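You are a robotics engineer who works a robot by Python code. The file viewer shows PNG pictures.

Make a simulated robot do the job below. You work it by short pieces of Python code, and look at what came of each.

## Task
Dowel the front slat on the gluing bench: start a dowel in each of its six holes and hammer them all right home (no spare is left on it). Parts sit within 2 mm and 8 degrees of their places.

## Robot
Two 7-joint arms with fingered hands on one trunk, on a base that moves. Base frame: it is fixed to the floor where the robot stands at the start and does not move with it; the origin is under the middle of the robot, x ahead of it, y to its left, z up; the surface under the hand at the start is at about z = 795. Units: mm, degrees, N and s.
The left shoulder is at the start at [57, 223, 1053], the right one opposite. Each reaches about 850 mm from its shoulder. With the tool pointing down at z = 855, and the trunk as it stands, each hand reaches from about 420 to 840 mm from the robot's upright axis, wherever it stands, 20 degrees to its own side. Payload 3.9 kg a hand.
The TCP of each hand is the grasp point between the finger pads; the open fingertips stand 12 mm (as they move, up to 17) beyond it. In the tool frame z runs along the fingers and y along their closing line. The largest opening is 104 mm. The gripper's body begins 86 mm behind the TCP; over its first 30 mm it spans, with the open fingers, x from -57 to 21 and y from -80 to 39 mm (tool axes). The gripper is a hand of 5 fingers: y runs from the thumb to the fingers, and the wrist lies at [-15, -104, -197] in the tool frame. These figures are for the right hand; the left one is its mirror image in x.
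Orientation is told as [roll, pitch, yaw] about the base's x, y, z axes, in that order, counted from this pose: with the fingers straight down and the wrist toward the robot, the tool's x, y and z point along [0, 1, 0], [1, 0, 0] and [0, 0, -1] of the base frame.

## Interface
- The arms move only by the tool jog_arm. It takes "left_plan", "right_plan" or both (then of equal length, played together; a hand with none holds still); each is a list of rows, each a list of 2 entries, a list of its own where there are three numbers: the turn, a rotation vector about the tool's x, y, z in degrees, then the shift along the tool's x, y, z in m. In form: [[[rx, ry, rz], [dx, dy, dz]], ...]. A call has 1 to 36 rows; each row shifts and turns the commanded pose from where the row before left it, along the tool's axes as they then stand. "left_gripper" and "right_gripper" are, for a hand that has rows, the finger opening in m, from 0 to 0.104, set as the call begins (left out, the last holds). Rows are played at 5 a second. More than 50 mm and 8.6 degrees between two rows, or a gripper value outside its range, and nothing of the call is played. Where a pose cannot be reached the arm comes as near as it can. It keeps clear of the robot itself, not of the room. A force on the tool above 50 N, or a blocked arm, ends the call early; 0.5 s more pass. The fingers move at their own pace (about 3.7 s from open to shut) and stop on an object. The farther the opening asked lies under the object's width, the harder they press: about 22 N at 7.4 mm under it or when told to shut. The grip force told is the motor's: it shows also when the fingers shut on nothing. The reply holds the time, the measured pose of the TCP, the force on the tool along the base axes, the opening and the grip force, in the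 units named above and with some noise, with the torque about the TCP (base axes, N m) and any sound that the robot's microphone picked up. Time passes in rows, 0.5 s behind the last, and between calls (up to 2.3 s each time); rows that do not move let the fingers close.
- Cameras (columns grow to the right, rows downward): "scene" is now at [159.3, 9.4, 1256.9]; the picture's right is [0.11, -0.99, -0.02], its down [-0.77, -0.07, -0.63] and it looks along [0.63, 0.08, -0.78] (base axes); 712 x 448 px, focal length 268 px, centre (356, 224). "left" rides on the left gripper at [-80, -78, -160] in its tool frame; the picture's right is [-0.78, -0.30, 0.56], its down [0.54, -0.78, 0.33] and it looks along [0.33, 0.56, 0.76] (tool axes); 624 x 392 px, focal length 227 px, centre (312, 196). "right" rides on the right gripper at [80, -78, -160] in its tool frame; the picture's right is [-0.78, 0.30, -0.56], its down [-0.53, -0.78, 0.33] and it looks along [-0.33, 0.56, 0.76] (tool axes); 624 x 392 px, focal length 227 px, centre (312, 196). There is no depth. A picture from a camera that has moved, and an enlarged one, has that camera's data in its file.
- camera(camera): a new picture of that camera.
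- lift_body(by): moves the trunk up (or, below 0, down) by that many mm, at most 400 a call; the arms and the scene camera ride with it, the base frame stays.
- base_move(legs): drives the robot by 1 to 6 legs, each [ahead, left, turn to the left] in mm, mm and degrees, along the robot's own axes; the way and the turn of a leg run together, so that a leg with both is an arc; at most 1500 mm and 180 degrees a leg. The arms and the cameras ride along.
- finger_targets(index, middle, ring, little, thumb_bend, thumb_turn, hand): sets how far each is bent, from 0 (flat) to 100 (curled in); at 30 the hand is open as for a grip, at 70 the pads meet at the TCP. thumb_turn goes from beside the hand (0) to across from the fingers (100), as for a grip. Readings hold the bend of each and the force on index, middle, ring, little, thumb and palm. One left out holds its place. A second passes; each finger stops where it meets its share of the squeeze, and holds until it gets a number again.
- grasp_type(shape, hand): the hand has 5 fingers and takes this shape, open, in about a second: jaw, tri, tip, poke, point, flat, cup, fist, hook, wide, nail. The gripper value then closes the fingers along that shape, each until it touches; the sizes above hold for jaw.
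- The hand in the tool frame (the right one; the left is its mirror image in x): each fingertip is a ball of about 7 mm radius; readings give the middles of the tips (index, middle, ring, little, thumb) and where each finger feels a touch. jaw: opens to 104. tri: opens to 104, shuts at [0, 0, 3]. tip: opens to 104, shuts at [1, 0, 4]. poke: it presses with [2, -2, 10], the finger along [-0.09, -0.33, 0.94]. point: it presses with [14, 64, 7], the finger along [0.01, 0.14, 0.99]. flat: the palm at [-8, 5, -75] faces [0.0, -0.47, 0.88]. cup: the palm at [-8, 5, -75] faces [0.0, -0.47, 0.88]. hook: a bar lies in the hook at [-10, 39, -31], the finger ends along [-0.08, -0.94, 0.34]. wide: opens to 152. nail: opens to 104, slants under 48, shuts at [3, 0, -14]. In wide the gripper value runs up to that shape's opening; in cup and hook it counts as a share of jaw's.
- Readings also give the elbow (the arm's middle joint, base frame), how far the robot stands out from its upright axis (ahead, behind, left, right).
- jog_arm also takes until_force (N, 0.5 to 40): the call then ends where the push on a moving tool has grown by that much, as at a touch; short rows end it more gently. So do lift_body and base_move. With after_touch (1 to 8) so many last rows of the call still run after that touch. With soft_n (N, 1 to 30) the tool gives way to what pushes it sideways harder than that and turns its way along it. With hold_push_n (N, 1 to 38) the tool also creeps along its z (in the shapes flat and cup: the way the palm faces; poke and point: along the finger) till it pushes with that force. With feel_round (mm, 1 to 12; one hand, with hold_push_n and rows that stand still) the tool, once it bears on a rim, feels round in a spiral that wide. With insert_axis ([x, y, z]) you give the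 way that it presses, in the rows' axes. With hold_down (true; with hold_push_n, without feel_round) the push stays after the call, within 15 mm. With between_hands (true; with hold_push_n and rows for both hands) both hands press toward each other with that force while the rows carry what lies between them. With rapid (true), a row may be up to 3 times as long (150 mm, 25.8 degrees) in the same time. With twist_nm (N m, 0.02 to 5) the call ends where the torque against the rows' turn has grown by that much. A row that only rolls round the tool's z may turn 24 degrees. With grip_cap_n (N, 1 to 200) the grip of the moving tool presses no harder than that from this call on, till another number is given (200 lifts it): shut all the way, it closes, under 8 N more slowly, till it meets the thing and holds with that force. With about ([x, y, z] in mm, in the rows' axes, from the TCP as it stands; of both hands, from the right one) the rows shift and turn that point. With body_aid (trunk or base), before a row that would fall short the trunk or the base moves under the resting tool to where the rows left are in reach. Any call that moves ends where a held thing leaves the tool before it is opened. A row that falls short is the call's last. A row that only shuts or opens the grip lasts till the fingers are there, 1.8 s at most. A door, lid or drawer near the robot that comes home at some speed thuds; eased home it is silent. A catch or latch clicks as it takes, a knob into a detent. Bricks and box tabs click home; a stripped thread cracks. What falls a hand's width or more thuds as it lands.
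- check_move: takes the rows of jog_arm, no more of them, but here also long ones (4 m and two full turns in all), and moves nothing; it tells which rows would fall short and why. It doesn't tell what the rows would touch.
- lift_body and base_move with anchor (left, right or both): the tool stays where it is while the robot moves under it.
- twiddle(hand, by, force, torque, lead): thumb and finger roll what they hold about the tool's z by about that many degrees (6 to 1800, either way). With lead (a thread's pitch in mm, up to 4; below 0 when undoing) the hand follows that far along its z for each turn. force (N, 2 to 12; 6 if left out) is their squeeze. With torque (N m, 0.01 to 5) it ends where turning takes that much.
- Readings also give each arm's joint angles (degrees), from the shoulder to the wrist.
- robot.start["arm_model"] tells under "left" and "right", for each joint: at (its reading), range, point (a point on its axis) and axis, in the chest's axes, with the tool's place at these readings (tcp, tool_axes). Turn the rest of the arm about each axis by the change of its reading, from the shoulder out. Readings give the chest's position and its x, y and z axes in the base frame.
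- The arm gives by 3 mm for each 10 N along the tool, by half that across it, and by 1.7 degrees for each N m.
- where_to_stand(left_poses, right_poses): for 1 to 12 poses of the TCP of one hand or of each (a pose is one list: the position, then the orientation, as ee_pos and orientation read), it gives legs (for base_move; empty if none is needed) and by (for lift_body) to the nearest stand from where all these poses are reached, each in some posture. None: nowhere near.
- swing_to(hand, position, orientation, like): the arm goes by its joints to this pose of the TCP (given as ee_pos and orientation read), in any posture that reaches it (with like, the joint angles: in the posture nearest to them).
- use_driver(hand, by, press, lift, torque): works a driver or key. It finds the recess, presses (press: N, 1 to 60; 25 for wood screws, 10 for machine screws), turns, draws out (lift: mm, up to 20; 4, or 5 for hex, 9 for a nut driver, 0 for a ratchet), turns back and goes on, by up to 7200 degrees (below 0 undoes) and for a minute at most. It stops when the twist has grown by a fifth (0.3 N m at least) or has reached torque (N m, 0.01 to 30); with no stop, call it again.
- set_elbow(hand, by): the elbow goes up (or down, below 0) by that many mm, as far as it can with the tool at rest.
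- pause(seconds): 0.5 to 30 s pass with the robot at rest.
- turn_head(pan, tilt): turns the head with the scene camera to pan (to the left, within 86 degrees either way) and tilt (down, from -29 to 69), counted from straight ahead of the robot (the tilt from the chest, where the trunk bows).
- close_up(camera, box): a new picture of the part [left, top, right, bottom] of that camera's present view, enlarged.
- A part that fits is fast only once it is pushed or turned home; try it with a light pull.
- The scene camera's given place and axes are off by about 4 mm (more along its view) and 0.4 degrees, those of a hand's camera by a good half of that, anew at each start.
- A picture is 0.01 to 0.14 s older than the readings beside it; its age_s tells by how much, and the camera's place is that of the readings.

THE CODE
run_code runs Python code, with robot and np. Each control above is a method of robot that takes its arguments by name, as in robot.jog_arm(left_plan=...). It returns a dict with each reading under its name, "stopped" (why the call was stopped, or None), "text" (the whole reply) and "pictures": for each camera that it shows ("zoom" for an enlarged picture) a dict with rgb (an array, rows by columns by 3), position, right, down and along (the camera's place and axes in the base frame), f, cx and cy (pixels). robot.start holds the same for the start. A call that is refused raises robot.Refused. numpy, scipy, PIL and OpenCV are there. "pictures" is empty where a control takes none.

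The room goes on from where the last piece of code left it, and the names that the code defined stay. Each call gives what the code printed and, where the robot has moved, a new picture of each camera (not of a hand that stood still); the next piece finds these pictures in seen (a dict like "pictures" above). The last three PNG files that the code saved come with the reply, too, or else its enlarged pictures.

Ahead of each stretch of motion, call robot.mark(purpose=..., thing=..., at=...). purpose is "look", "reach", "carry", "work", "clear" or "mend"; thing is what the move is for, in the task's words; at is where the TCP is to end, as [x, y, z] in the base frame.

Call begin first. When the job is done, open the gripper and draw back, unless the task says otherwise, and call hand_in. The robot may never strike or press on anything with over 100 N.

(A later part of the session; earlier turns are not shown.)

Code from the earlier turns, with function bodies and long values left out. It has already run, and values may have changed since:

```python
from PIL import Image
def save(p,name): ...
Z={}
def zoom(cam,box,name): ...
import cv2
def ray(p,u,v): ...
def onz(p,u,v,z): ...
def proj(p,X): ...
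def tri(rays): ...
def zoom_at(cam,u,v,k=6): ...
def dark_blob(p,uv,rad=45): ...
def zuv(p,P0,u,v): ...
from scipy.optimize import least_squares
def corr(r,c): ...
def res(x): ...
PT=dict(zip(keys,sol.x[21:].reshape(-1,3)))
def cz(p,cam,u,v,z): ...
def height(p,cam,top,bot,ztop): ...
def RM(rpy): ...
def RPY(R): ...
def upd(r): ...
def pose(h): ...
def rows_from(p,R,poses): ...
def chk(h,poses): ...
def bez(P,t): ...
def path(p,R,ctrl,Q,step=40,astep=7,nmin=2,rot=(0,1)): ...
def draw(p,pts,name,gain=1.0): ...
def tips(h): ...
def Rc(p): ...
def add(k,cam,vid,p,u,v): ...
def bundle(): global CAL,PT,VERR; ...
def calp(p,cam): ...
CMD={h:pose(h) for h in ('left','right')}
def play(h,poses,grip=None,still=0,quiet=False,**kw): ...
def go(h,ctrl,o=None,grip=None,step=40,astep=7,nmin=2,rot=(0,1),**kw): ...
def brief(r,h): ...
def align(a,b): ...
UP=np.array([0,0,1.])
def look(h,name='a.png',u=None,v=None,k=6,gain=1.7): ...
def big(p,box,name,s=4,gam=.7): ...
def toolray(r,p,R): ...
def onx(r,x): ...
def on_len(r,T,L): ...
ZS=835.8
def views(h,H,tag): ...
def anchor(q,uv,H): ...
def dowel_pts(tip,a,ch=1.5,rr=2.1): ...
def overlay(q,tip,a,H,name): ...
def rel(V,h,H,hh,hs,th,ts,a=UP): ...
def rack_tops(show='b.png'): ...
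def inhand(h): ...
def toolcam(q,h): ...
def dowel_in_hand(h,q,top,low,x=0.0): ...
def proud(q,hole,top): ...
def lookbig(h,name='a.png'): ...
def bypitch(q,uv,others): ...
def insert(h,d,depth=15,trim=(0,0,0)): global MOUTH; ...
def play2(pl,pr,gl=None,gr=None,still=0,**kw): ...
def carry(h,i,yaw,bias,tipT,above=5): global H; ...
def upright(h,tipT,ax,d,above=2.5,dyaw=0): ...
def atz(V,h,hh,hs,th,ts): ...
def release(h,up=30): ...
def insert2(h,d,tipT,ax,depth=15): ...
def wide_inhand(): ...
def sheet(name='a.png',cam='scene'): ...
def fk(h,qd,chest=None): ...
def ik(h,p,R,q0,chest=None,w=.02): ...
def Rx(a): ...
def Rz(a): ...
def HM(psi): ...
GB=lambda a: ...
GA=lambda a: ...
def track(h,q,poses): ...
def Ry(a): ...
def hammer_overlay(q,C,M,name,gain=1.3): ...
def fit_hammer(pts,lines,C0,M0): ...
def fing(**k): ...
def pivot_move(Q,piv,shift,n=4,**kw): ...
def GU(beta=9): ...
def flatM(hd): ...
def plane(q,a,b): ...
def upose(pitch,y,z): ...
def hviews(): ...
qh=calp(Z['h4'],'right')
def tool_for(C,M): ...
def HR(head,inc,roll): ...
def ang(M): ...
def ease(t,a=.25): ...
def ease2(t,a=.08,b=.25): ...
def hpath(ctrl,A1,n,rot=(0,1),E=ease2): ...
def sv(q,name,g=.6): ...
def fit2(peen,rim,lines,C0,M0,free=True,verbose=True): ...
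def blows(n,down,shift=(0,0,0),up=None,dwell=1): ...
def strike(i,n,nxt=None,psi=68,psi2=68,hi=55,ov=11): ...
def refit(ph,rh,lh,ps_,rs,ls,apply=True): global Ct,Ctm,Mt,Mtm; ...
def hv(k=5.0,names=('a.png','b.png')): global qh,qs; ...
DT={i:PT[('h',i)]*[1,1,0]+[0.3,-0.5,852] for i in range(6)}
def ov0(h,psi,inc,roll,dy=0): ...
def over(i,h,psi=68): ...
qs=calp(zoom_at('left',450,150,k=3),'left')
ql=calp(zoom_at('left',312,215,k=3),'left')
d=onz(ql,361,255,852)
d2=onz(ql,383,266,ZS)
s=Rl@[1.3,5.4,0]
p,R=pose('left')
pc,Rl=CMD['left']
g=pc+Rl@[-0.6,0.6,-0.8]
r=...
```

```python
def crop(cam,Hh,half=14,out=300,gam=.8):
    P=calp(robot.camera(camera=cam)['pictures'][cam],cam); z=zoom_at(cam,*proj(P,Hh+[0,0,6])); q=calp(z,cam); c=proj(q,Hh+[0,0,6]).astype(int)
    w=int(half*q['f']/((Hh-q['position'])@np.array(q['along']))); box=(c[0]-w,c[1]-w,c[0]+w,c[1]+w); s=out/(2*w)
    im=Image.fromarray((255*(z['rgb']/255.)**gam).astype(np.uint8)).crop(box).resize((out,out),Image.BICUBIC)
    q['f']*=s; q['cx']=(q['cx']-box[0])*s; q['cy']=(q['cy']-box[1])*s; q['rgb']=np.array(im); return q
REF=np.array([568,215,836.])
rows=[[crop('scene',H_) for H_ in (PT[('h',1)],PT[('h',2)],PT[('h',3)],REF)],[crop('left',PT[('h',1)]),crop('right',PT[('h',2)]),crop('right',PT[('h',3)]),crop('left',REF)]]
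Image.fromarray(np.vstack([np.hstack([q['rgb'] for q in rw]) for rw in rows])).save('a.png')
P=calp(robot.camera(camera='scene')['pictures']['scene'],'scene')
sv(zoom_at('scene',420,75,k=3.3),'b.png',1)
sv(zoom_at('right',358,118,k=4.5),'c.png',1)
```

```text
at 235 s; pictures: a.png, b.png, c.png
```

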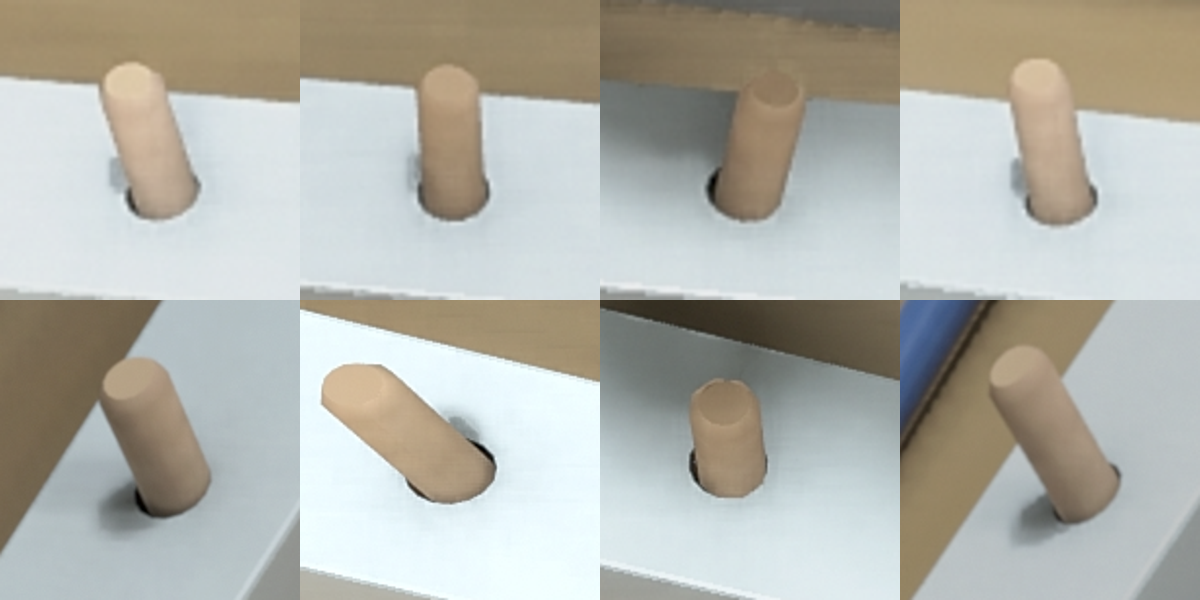

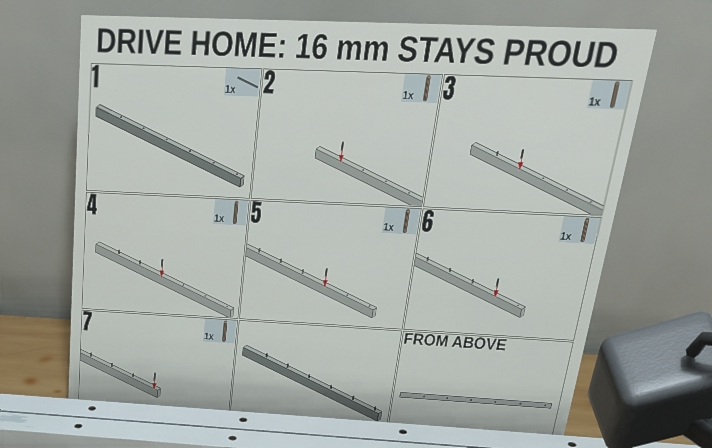

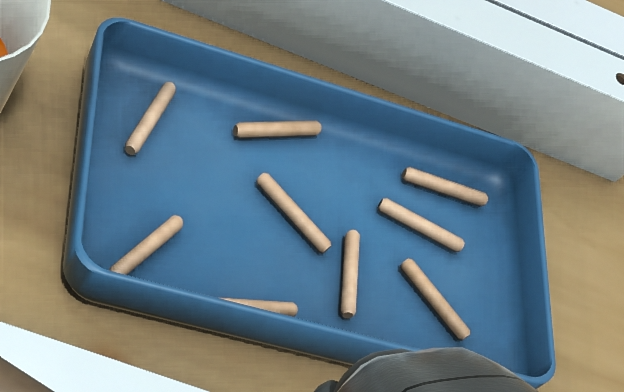

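```python
for nm,q,h_,t_ in (('h1',rows[0][0],(163,195),(130,80)),('h2',rows[0][1],(153,196),(149,83)),('h3',rows[0][2],(143,194),(176,91)),('ref',rows[0][3],(162,203),(135,75))):
    print(nm,proud(q,h_,t_))
for nm,q,t_,q2,t2,h1_,h2_ in (('h1',rows[0][0],(130,80),rows[1][0],(133,81),(163,195),(173,187)),('h2',rows[0][1],(149,83),rows[1][1],(52,86),(153,196),(150,171)),('h3',rows[0][2],(176,91),rows[1][2],(124,103),(143,194),(128,166)),('ref',rows[0][3],(135,75),rows[1][3],(116,69),(162,203),(187,191))):
    a=tri([ray(q,*t_),ray(q2,*t2)])[0]; b=tri([ray(q,*h1_),ray(q2,*h2_)])[0]; print(nm,a,b,a-b)
qt=calp(zoom_at('right',358,118,k=4.5),'right')
for a,b in (((234,130),(322,128)),((260,174),(328,251)),((352,230),(347,318)),((404,261),(466,338))): print(np.linalg.norm(onz(qt,*a,803)-onz(qt,*b,803)))
rows2=[[crop('scene',PT[('h',i)],half=10,out=400) for i in (2,4,5)],[crop('right',PT[('h',2)]-[0,0,4],half=10,out=400),crop('left',PT[('h',2)]-[0,0,4],half=10,out=400),crop('right',PT[('h',3)],half=10,out=400)]]
Image.fromarray(np.vstack([np.hstack([q['rgb'] for q in rw]) for rw in rows2])).save('a.png')
```

```text
h1 (array([489.3 , 250.04, 835.8 ]), 16.0, 0.53)
h2 (array([486.83, 123.12, 835.8 ]), 16.36, 0.29)
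h3 (array([484.69,  -5.9 , 835.8 ]), 15.62, 0.63)
ref (array([567.83, 215.12, 835.8 ]), 16.29, 0.07)
h1 [488.35 249.18 852.52] [488.47 249.64 836.67] [-0.12 -0.46 15.85]
h2 [485.   122.81 855.47] [485.31 123.25 838.96] [-0.32 -0.43 16.51]
h3 [482.81  -5.21 854.67] [482.94  -4.66 839.04] [-0.13 -0.55 15.63]
ref [566.85 214.91 852.48] [566.84 214.75 836.79] [ 0.01  0.15 15.69]
42.13933046269801
41.68425593645635
42.68780954466478
40.54819464110901
at 235 s; pictures: a.png
```

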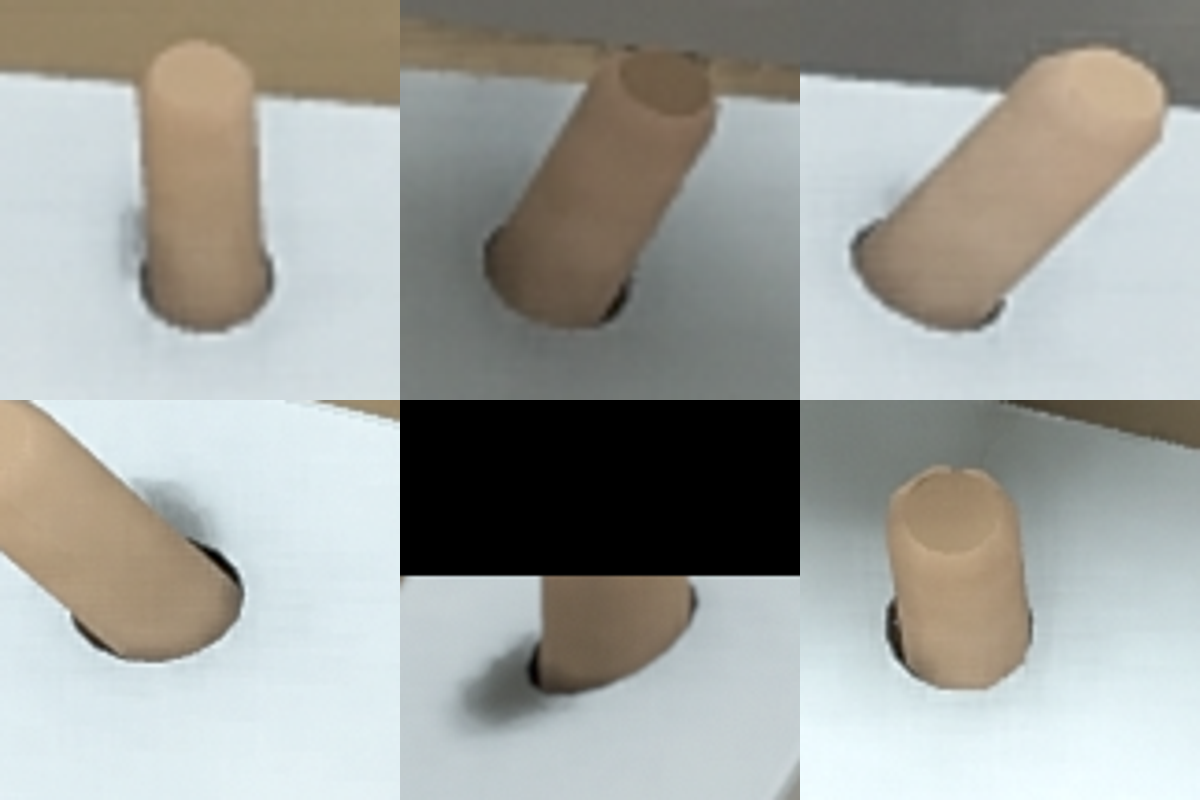

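```python
pc,Rl=CMD['left']; lo=pc-[0,0,5]
robot.mark(purpose='work',thing='dowel',at=[float(x) for x in pose('left')[0]-[0,0,5]])
r=play('left',[(pc-[0,0,2.5],Rl),(lo,Rl)])
W=np.array([480,290,950.])
robot.mark(purpose='clear',thing='dowel',at=[float(x) for x in W])
r=play('left',[(lo,Rl)]*4+path(lo,Rl,[lo+[0,0,50],lo+[0,0,90],W],Rl,step=28),grip=20)
from scipy.signal import lfilter
def simu(zs,kind,s):
    t=np.arange(0,2,.001); u=np.interp(t,np.arange(len(zs))*.2+.1,zs)-zs[0]
    n={'1':1,'2':2,'g':8}[kind]; tau=s/np.sqrt(n); a=np.exp(-.001/tau)
    for _ in range(n): u=lfilter([1-a],[1,-a],u)
    z=u+zs[0]+2; i=np.argmax(z<0); return (round(float(z[i-1]-z[i]),2) if i else 0, round(float(-z.min())))
for zs in ([55,-11,-11,55],[68,-21,-21,68],[100,-32,-32,100],[100,-45,-5,100],[100,-48,20,100],[100,-48,100],[85,-60,85]):
    print(zs,[(k+str(s),simu(zs,k,s)) for k,s in (('1',.1),('2',.1),('2',.07),('g',.07),('g',.04))])
SQ=sheet('a.png')
```

```text
t 236.1 stopped None pos [487.7, 375.3, 849.3] ori [0.0, -0.1, -29.9] F [0.3, 1.5, 2.1] M [-0.01, 0.01, 0.04] w 0.1 gf 1.6 ff [0.8, 2.6, 0.0, 0.0, 1.7, 0.0]
    left_touch : [[-2.2, 7.1, 1.1], [4.1, 5.3, 1.6], None, None, [1.2, 2.4, 3.0]]
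   err [-5.76  2.09 -1.  ]
t 239.8 stopped None pos [472.6, 290.5, 950.6] ori [0.1, -0.1, -29.9] F [0.5, -0.3, -0.5] M [-0.02, 0.03, -0.01] w 20.8 gf 0.1 ff [0.0, 0.0, 0.1, 0.0, 0.1, 0.1]
   err [-7.4  0.5  0.6]
[55, -11, -11, 55] [('10.1', (0.09, 5)), ('20.1', (0.1, 5)), ('20.07', (0.13, 8)), ('g0.07', (0.15, 7)), ('g0.04', (0.22, 9))]
[68, -21, -21, 68] [('10.1', (0.19, 14)), ('20.1', (0.19, 13)), ('20.07', (0.26, 17)), ('g0.07', (0.27, 17)), ('g0.04', (0.38, 19))]
[100, -32, -32, 100] [('10.1', (0.3, 23)), ('20.1', (0.3, 21)), ('20.07', (0.42, 27)), ('g0.07', (0.42, 27)), ('g0.04', (0.58, 30))]
[100, -45, -5, 100] [('10.1', (0.35, 15)), ('20.1', (0.31, 14)), ('20.07', (0.5, 22)), ('g0.07', (0.48, 23)), ('g0.04', (0.68, 31))]
[100, -48, 20, 100] [('10.1', (0.33, 10)), ('20.1', (0.26, 8)), ('20.07', (0.51, 18)), ('g0.07', (0.46, 18)), ('g0.04', (0.7, 30))]
[100, -48, 100] [('10.1', (0, 0)), ('20.1', (0, -5)), ('20.07', (0.41, 8)), ('g0.07', (0.31, 6)), ('g0.04', (0.69, 23))]
[85, -60, 85] [('10.1', (0.52, 13)), ('20.1', (0.33, 8)), ('20.07', (0.62, 21)), ('g0.07', (0.51, 19)), ('g0.04', (0.72, 35))]
at 240 s; pictures: scene, left, a.png
```

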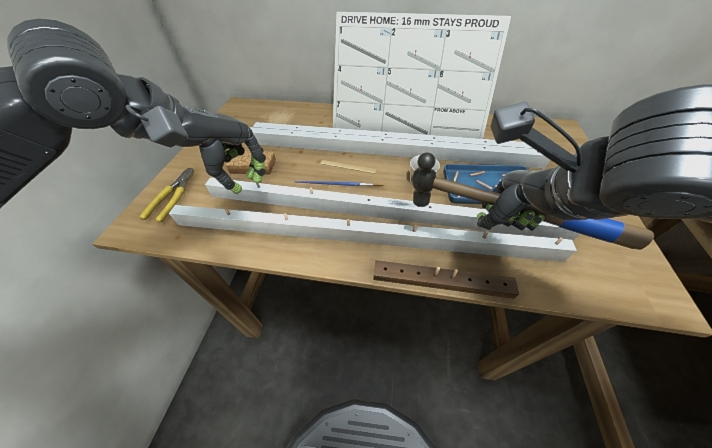

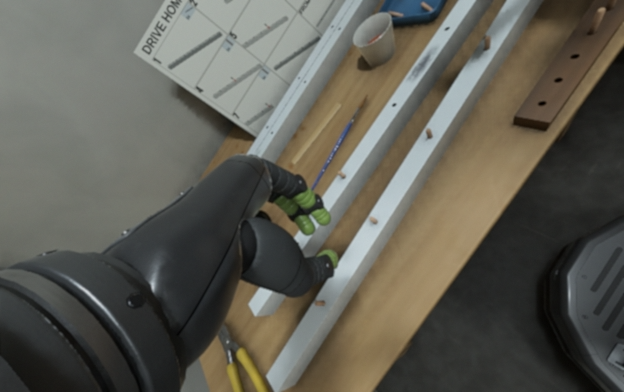

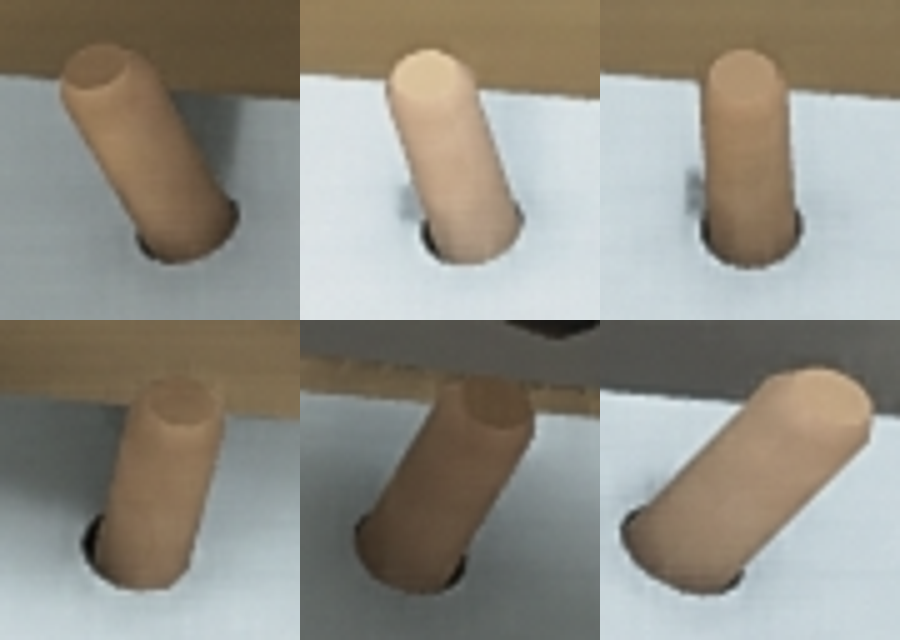

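```python
def over(i,h,psi=68,off=(0,0,0)):
    M=HR(psi,2.5,90.5); return tool_for(DT[i]+[0,0,h]+np.array(off,float)-50*M[:,1],M)
def whack(i,n,prof=(95,-40,-8),psi=68,off=(0,0,0),lead=True):
    up,lo,mid=[over(i,h,psi,off) for h in prof]; ps=[up,up] if lead else []
    for k in range(n): ps+=[lo,mid,up]+([up] if k<n-1 else [])
    robot.mark(purpose='work',thing='dowel',at=[float(x) for x in over(i,0,psi,off)[0]])
    r=play('right',ps,rapid=True); print(r['right_bend'],r['right_joint angles']); return r
print(pose('right')[0]-CMD['right'][0])
r=whack(3,2,off=(-2,0.5,0))
hv(); SQ=sheet('c.png')
```

```text
[-6.37  3.16  3.75]
t 242.2 stopped None pos [421.3, -87.6, 948.0] ori [15.6, 14.0, -15.0] F [0.8, 0.1, -5.1] M [-0.23, 0.25, 0.04] w 34.8 gf 12.9 ff [9.9, 0.0, 1.0, 8.7, 0.0, 6.8]
    right_touch : [[10.8, 18.4, -50.5], None, [-27.1, -5.8, -64.1], [-37.4, -6.6, -65.8], None]
   err [-6.54  9.33  0.69]
[99.0, 100.0, 100.0, 99.0, 87.0, 92.0] [113.9, 53.4, -83.9, 128.9, -96.2, 85.9, -81.8]
at 242 s; pictures: scene, right, a.png, b.png, c.png
```

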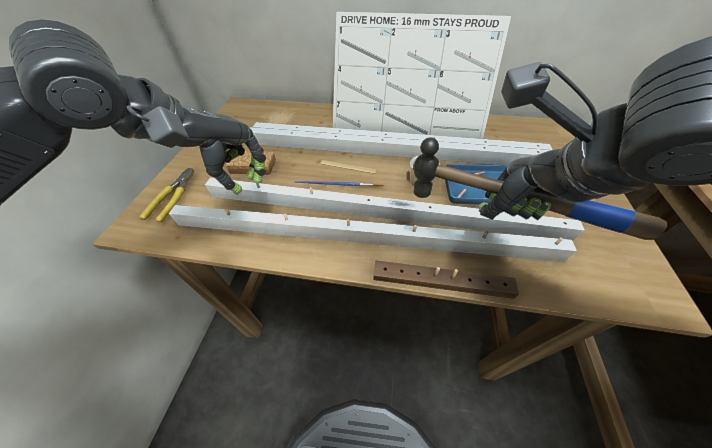

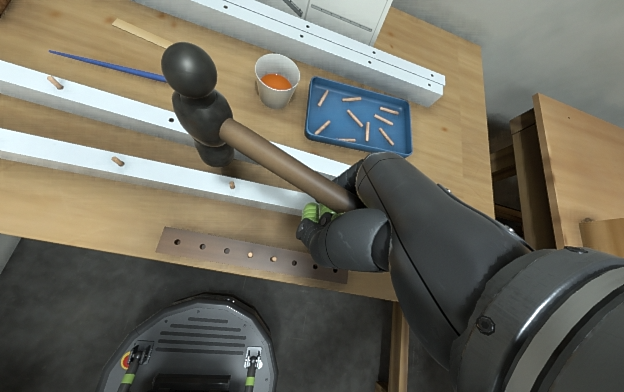

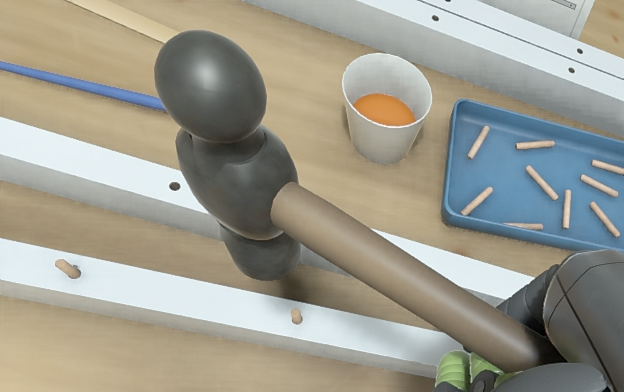

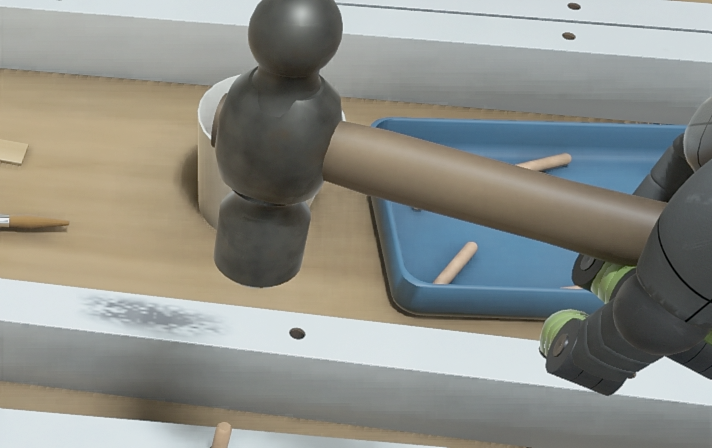

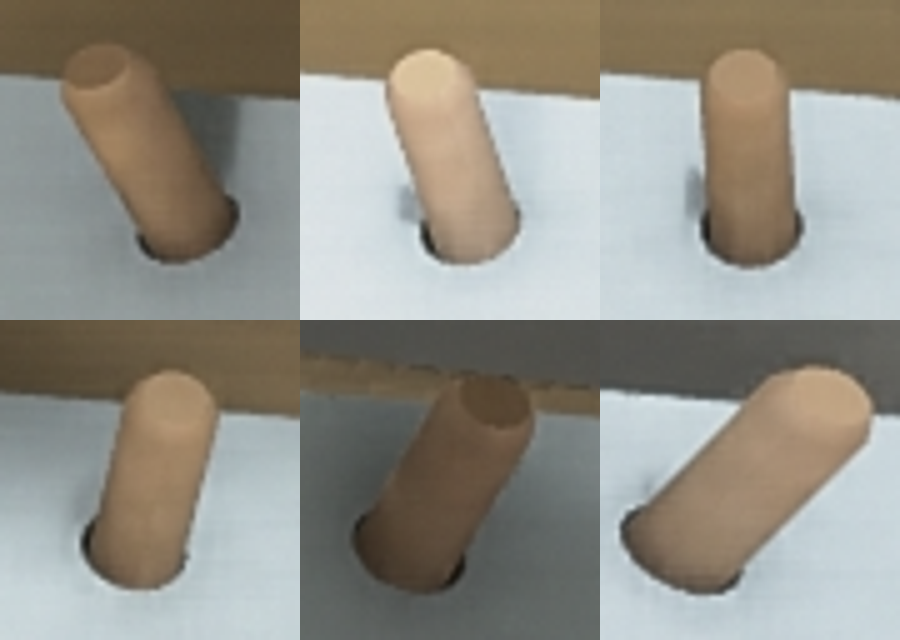

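```python
print([k for k in Z.keys()])
rows2=[[crop('scene',PT[('h',i)]+[0,0,2],half=11,out=400) for i in (0,1,3)],[crop('left',PT[('h',0)]+[0,0,2],half=11,out=400),crop('left',PT[('h',1)]+[0,0,2],half=11,out=400),crop('left',PT[('h',2)]+[0,0,2],half=11,out=400)]]
Image.fromarray(np.vstack([np.hstack([q['rgb'] for q in rw]) for rw in rows2])).save('a.png')
```

```text
['s1', 's2', 's3', 'ra', 'rb', 'rc', 'rl', 'bl', 'br', 'h1', 'h2', 'sh', 'l1a', 'l1b', 'l1c', 'l2', 'l3', 'l4', 'l5', 'l6', 'l7', 's7', 'r7', 'l8', 'l9', 'l10', 'l11', 'l12', 's11', 'l13', 's13', 'l14', 's14', 'l15', 's15', 'v0left', 'v0scene', 'v1left', 'v1scene', 'v2left', 'v2scene', 'v3left', 'v3scene', 'v4left', 'v4scene', 'v5left', 'v5scene', 'ref', 'refs', 'w0left', 'w0scene', 'w1left', 'w1scene', 'w2left', 'w2scene', 'w3left', 'w3scene', 'tray', 'x0left', 'x0scene', 'x1left', 'x1scene', 'x2left', 'x2scene', 'r12', 'y0right', 'y0scene', 'y1right', 'y1scene', 'y2right', 'y2scene', 'z0right', 'z0scene', 'z2right', 'z2scene', 'u0right', 'u0scene', 'u1right', 'u1scene', 'u2right', 'u2scene', 'u3right', 'u3scene', 'h3', 'h4', 'h5', 'h6', 'h7', 'h8', 'lf', 't1', 't2', 't3', 't4', 'pull0left', 'pull0scene', 'pull1left', 'pull1scene', 'pull2left', 'pull2scene', 'pull3left', 'pull3scene']
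at 242 s; pictures: a.png
```

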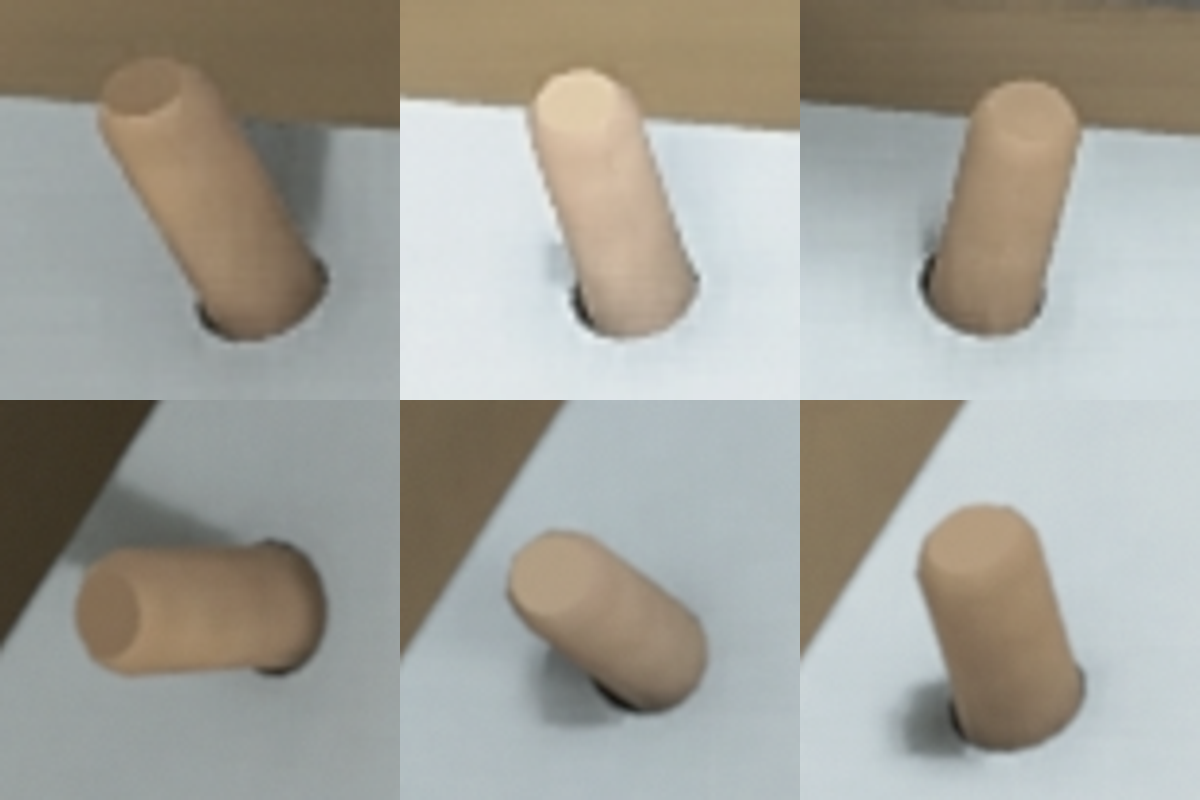

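```python
for nm,q,h_,t_ in (('h0',rows2[0][0],(264,298),(143,87)),('h1',rows2[0][1],(235,294),(178,101)),('h3',rows2[0][2],(183,292),(226,112)),('h0L',rows2[1][0],(274,207),(108,214)),('h1L',rows2[1][1],(248,254),(152,174)),('h2L',rows2[1][2],(218,299),(174,140))):
    print(nm,proud(q,h_,t_))
def crop_z(z,cam,Hh,half=11,out=500,gam=.8):
    q=calp(z,cam); c=proj(q,Hh+[0,0,8]); w=half*q['f']/((Hh-q['position'])@np.array(q['along'])); s=out/(2*w)
    A=np.array([[s,0,out/2-s*c[0]],[0,s,out/2-s*c[1]]]); return cv2.warpAffine((255*(z['rgb']/255.)**gam).astype(np.uint8),A,(out,out),flags=cv2.INTER_CUBIC)
P=calp(robot.camera(camera='scene')['pictures']['scene'],'scene'); zn=zoom_at('scene',*proj(P,PT[('h',0)]+[0,0,10]))
Image.fromarray(np.hstack([crop_z(Z['pull0scene'],'scene',PT[('h',0)]),crop_z(zn,'scene',PT[('h',0)])])).save('a.png')
```

```text
h0 (array([491.47, 374.01, 835.8 ]), 16.76, 0.17)
h1 (array([489.32, 250.08, 835.8 ]), 15.76, 0.46)
h3 (array([484.54,  -5.93, 835.8 ]), 15.91, 0.08)
h0L (array([491.37, 374.58, 835.8 ]), 16.6, 0.14)
h1L (array([489.02, 250.56, 835.8 ]), 15.58, 0.54)
h2L (array([486.59, 123.9 , 835.8 ]), 15.8, 0.2)
at 242 s; pictures: a.png
```

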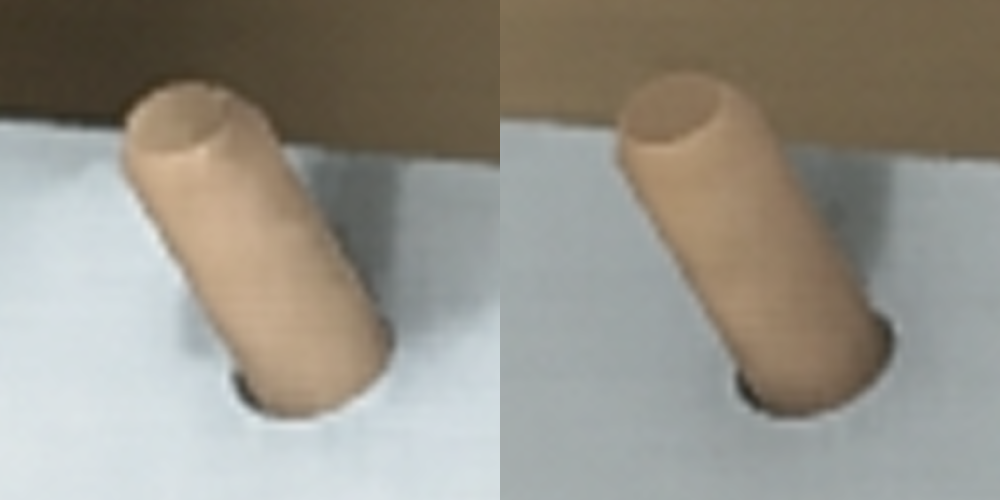

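```python
from scipy.ndimage import gaussian_filter, map_coordinates
from scipy.spatial import ConvexHull
def shot(cam,Hh,n=3):
    P=calp(robot.camera(camera=cam)['pictures'][cam],cam); uv=proj(P,Hh+[0,0,8]); zs=[zoom_at(cam,*uv) for _ in range(n)]
    q=calp(zs[0],cam); q['rgb']=np.mean([z['rgb'] for z in zs],0); return q
def projN(q,X):
    d=X-np.array(q['position']); a=d@np.array(q['along']); return np.c_[q['cx']+q['f']*(d@np.array(q['right']))/a,q['cy']+q['f']*(d@np.array(q['down']))/a]
def circ(c,r,th): return np.array(c)+r*np.c_[np.cos(th),np.sin(th),0*th]
def model_pts(q,Hh,x,geo):
    "outline points and outward normals (pixels): hole rim, the dowel's sides, its top face"
    dx,dy,Ht=x; rh,rd,rt=geo; v=np.array(q['position'])-Hh; a0=np.arctan2(v[1],v[0]); B=Hh+[dx,dy,0]; P=[];N=[]
    def add_(X,T):
        p=projN(q,X); t=projN(q,X+T*.01)-p; t/=np.linalg.norm(t,axis=1)[:,None]; P.append(p); N.append(np.c_[t[:,1],-t[:,0]])
    th=a0+np.radians(np.linspace(-100,100,25)); add_(circ(Hh,rh,th),circ([0,0,0],1,th+np.pi/2))
    for s in (-1,1):
        b=circ(B,rd,np.array([a0+s*np.pi/2]))[0]; add_(b+np.outer(np.linspace(6,14,8),UP),np.tile(UP,(8,1)))
    th=a0+np.radians(np.arange(0,360,15.)); add_(circ(B+[0,0,Ht],rt,th),circ([0,0,0],1,th+np.pi/2))
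    return np.vstack(P),np.vstack(N)
def fit_dowel(qs_,Hh,geo=(3.5,3.0,2.28),out=400):
    ims=[gaussian_filter(np.log(q['rgb']+25),(.6,.6,0)) for q in qs_]
    def resp(im,p,n):
        g=np.stack([map_coordinates(im[...,c],[(p+n*.5)[:,1],(p+n*.5)[:,0]],order=1)-map_coordinates(im[...,c],[(p-n*.5)[:,1],(p-n*.5)[:,0]],order=1) for c in range(3)],1)
        return np.sqrt(np.linalg.norm(g,axis=1))
    meas=[]; tiles=[]
    for q,im in zip(qs_,ims):
        p,n=model_pts(q,Hh,(0,0,16),geo); sc=q['f']/((Hh-q['position'])@np.array(q['along']))
        def best(sl,c,rng,st):
            g=np.arange(-rng,rng+1e-6,st); O=np.array([(a,b) for a in g for b in g])+c
            s=resp(im,(p[sl][None]+O[:,None]).reshape(-1,2),np.tile(n[sl],(len(O),1))).reshape(len(O),-1).sum(1); return O[s.argmax()]
        o=best(slice(0,None),np.zeros(2),4*sc,.8); oh=best(slice(0,25),best(slice(0,25),o,.8*sc,.3),.4,.05); ot=best(slice(41,None),best(slice(41,None),o,1.3*sc,.3),.4,.05)
        meas.append((oh,ot)); c=projN(q,(Hh+[0,0,8])[None])[0]+oh; s=out/(24*sc)
        t=cv2.warpAffine((255*(q['rgb']/255.)**.75).astype(np.uint8),np.array([[s,0,out/2-s*c[0]],[0,s,out/2-s*c[1]]]),(out,out),flags=cv2.INTER_CUBIC)
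        for u in np.r_[p[:25]+oh,p[41:]+ot]: cv2.circle(t,tuple(((u-c)*s+out/2).round().astype(int).tolist()),1,(255,0,0),-1)
        tiles.append(t)
    def f(x): return np.concatenate([(projN(q,(Hh+x)[None])[0]-projN(q,(Hh+[0,0,16])[None])[0]-(ot-oh)) for q,(oh,ot) in zip(qs_,meas)]+[(x-[0,0,16])*.01])
    s=least_squares(f,[0,0,16.]); return s.x,s.fun,tiles
TT=[]
for nm,Hh in (('h0',PT[('h',0)]),('h1',PT[('h',1)]),('h2',PT[('h',2)]),('ref',np.array([567.8,215.1,ZS]))):
    x,e,tl=fit_dowel([shot('scene',Hh),shot('left',Hh)],Hh,out=300); print(nm,x,e[:4]); TT.append(np.vstack(tl))
Image.fromarray(np.hstack(TT)).save('a.png')
```

```text
h0 [-0.02 -0.49 16.71] [ 0.42 -0.26  0.03  0.29]
h1 [-0.22 -0.57 15.79] [-0.1   0.12 -0.04 -0.09]
h2 [-0.19 -0.16 15.54] [-0.18  0.35 -0.14 -0.2 ]
ref [-0.08 -0.07 15.74] [-0.04  0.11 -0.05 -0.06]
at 242 s; pictures: a.png
```

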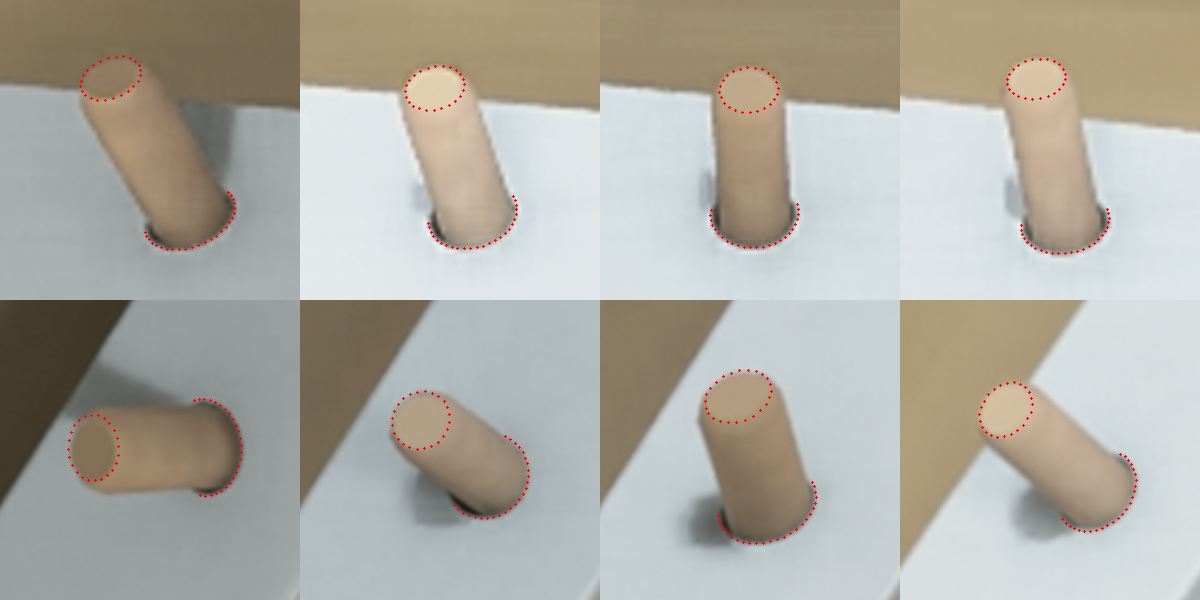

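```python
TT=[]
Hh=PT[('h',0)]
for tag in ('pull0','pull1','v5'):
    qq=[calp(Z[tag+c],c) for c in ('scene','left')]
    for q in qq: q['rgb']=q['rgb'].astype(float)
    x,e,tl=fit_dowel(qq,Hh,out=300); print(tag,x,e[:4]); TT.append(np.vstack(tl))
for k in range(2):
    x,e,tl=fit_dowel([shot('scene',Hh+[k,k,0]),shot('left',Hh+[k,k,0])],Hh,out=300); print('now',x,e[:4])
TT.append(np.vstack(tl))
Image.fromarray(np.hstack(TT)).save('a.png')
```

```text
pull0 [ 0.1  -0.27 15.69] [-0.13  0.33 -0.11 -0.12]
pull1 [-0.29 -0.45 15.91] [-0.08  0.27 -0.09 -0.08]
v5 [-0.19  0.45 15.21] [-0.35  0.76 -0.26 -0.31]
now [-0.02 -0.49 16.71] [ 0.42 -0.26  0.03  0.29]
now [ 0.34  0.09 15.97] [ 0.25 -0.15  0.01  0.17]
at 242 s; pictures: a.png
```

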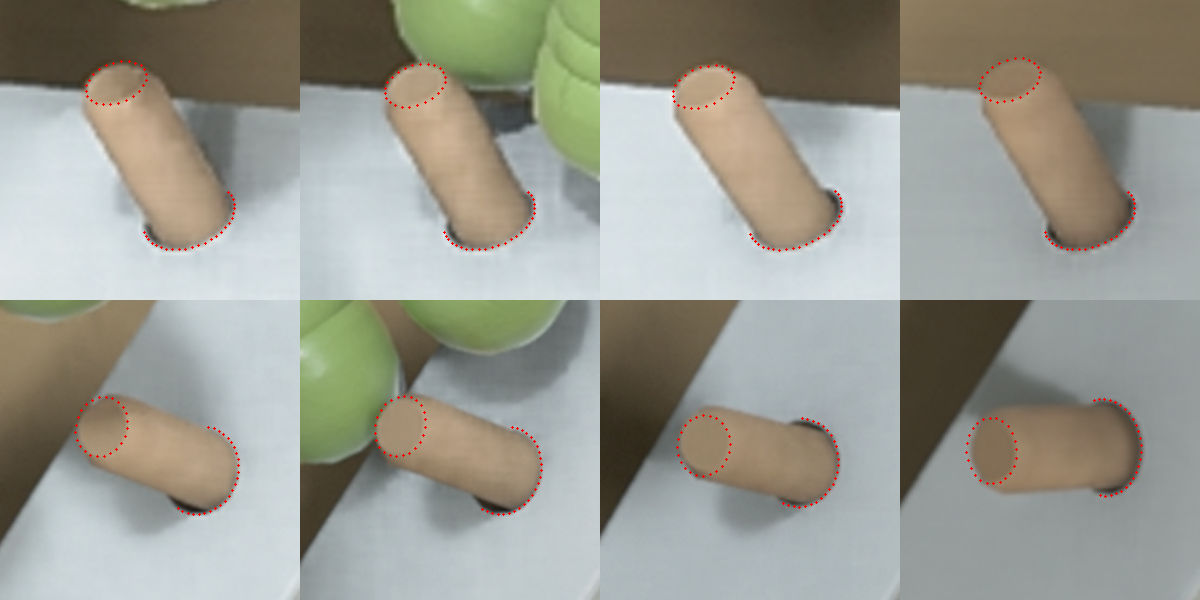

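```python
def left_to(i,z=850.5,via=60):
    pc,Rl=CMD['left']; e=pose('left')[0]-pc
    gm=PT[('h',i)]*[1,1,0]+[-0.4,0.3,z]-Rl@[0,3.8,0]; gc=gm-e*[1,1,0]+[0,0,1]
    robot.mark(purpose='reach',thing='dowel',at=[float(x) for x in gm])
    ctrl=([pc+[0,0,via]] if pc[2]<900 else [])+[gc+[0,0,via+15],gc+[0,0,35],gc]
    r=go('left',ctrl,step=28,grip=20); p,R=pose('left'); print('dowel in tool',R.T@(PT[('h',i)]+[-0.4,0.3,16]-p)); return r
r=left_to(0)
V=views('left',PT[('h',0)],'pull4')
```

```text
t 244.0 stopped None pos [484.7, 377.2, 851.1] ori [0.0, 0.0, -29.9] F [0.3, 0.4, -0.3] M [0.01, -0.04, 0.03] w 20.8 gf 0.0 ff [0.0, 0.1, 0.1, 0.1, 0.0, 0.1]
   err [-8.02  2.59 -0.4 ]
dowel in tool [ 0.28  6.89 -1.04]
left hole expected [656.88 366.35]
scene hole expected [501.25 380.9 ]
at 244 s; pictures: scene, left, a.png, b.png
```

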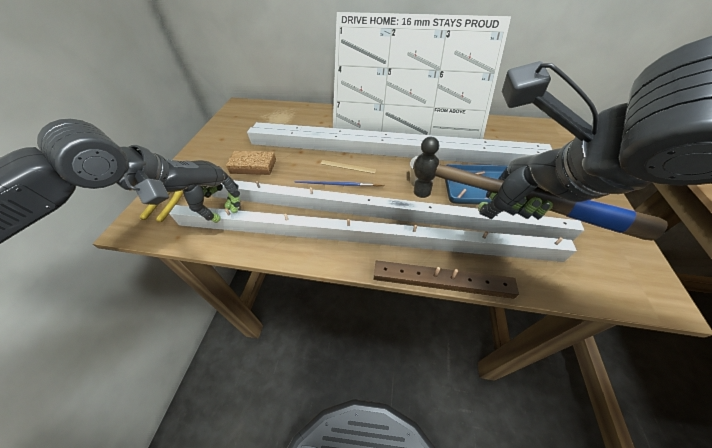

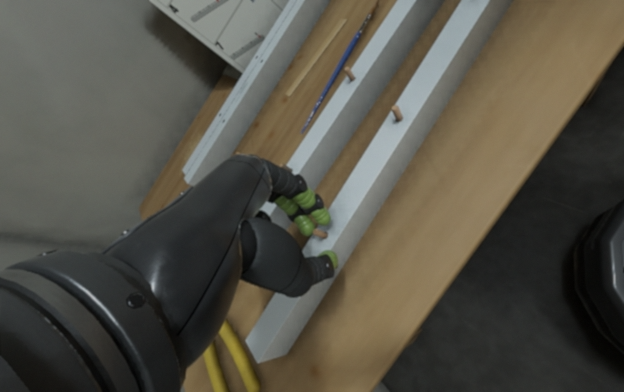

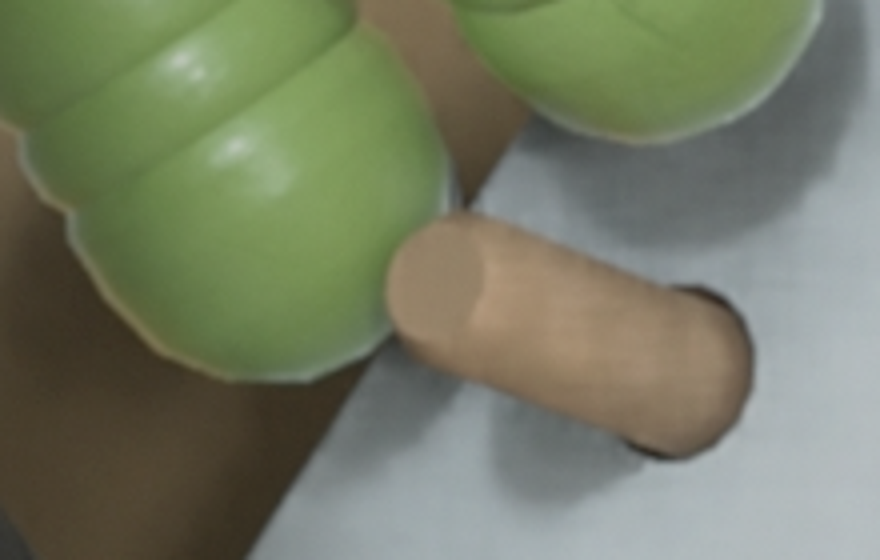

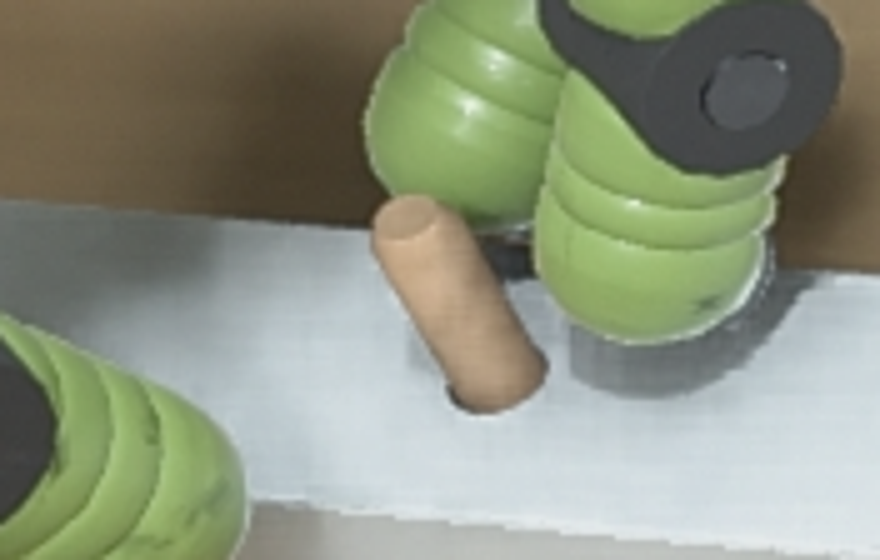

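```python
x,e,tl=fit_dowel([shot('scene',Hh),shot('left',Hh)],Hh,out=300); print('now',x,e[:4])
pc,Rl=CMD['left']; g=pc+Rl@[0.2,2.2,0.6]
r=play('left',[(g,Rl)],grip=0,still=9,grip_cap_n=2); print(r['left_fingertips'])
V=views('left',PT[('h',0)],'pull5'); Image.open('b.png').save('c.png')
if r['left_finger forces'][4]>0.6:
    robot.mark(purpose='work',thing='dowel',at=[float(x) for x in pose('left')[0]+[0,0,3]])
    r=play('left',[(g+[0,0,z],Rl) for z in (1,2,3)],still=3)
    V=views('left',PT[('h',0)],'pull6')
```

```text
now [ 0.02  0.07 16.05] [-0.14  0.53 -0.17 -0.15]
t 246.2 stopped None pos [489.3, 375.9, 851.1] ori [0.0, -0.1, -29.9] F [-1.2, 0.4, 0.3] M [0.0, -0.01, 0.01] w 0.0 gf 1.9 ff [0.5, 1.1, 0.1, 0.0, 0.8, 0.1]
    left_mean force : [0.0, -0.16, 0.11]
    left_touch : [[-3.5, 2.0, 0.6], [3.0, 1.9, 3.0], None, None, [1.1, 0.5, 3.1]]
   err [-5.42  2.22  0.2 ]
[[-8.8, -0.4, 2.0], [9.5, 1.7, 3.3], [24.0, -6.7, -58.6], [35.8, -7.4, -65.2], [0.8, -5.9, 1.9]]
left hole expected [656.19 364.62]
scene hole expected [500.46 376.96]
t 247.5 stopped None pos [488.4, 376.4, 853.6] ori [-0.1, -0.1, -30.0] F [-0.1, 0.1, 0.4] M [0.02, 0.0, -0.01] w 0.0 gf 2.3 ff [0.6, 1.0, 0.0, 0.0, 0.9, 0.0]
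    left_mean force : [-0.19, 0.02, 0.12]
    left_touch : [[-2.9, 2.0, 1.0], [2.5, 2.3, 3.3], None, None, [0.7, -0.7, 3.4]]
   err [-6.32  2.72 -0.3 ]
left hole expected [652.54 359.9 ]
scene hole expected [501.58 376.98]
at 248 s; pictures: scene, left, c.png, a.png, b.png
```

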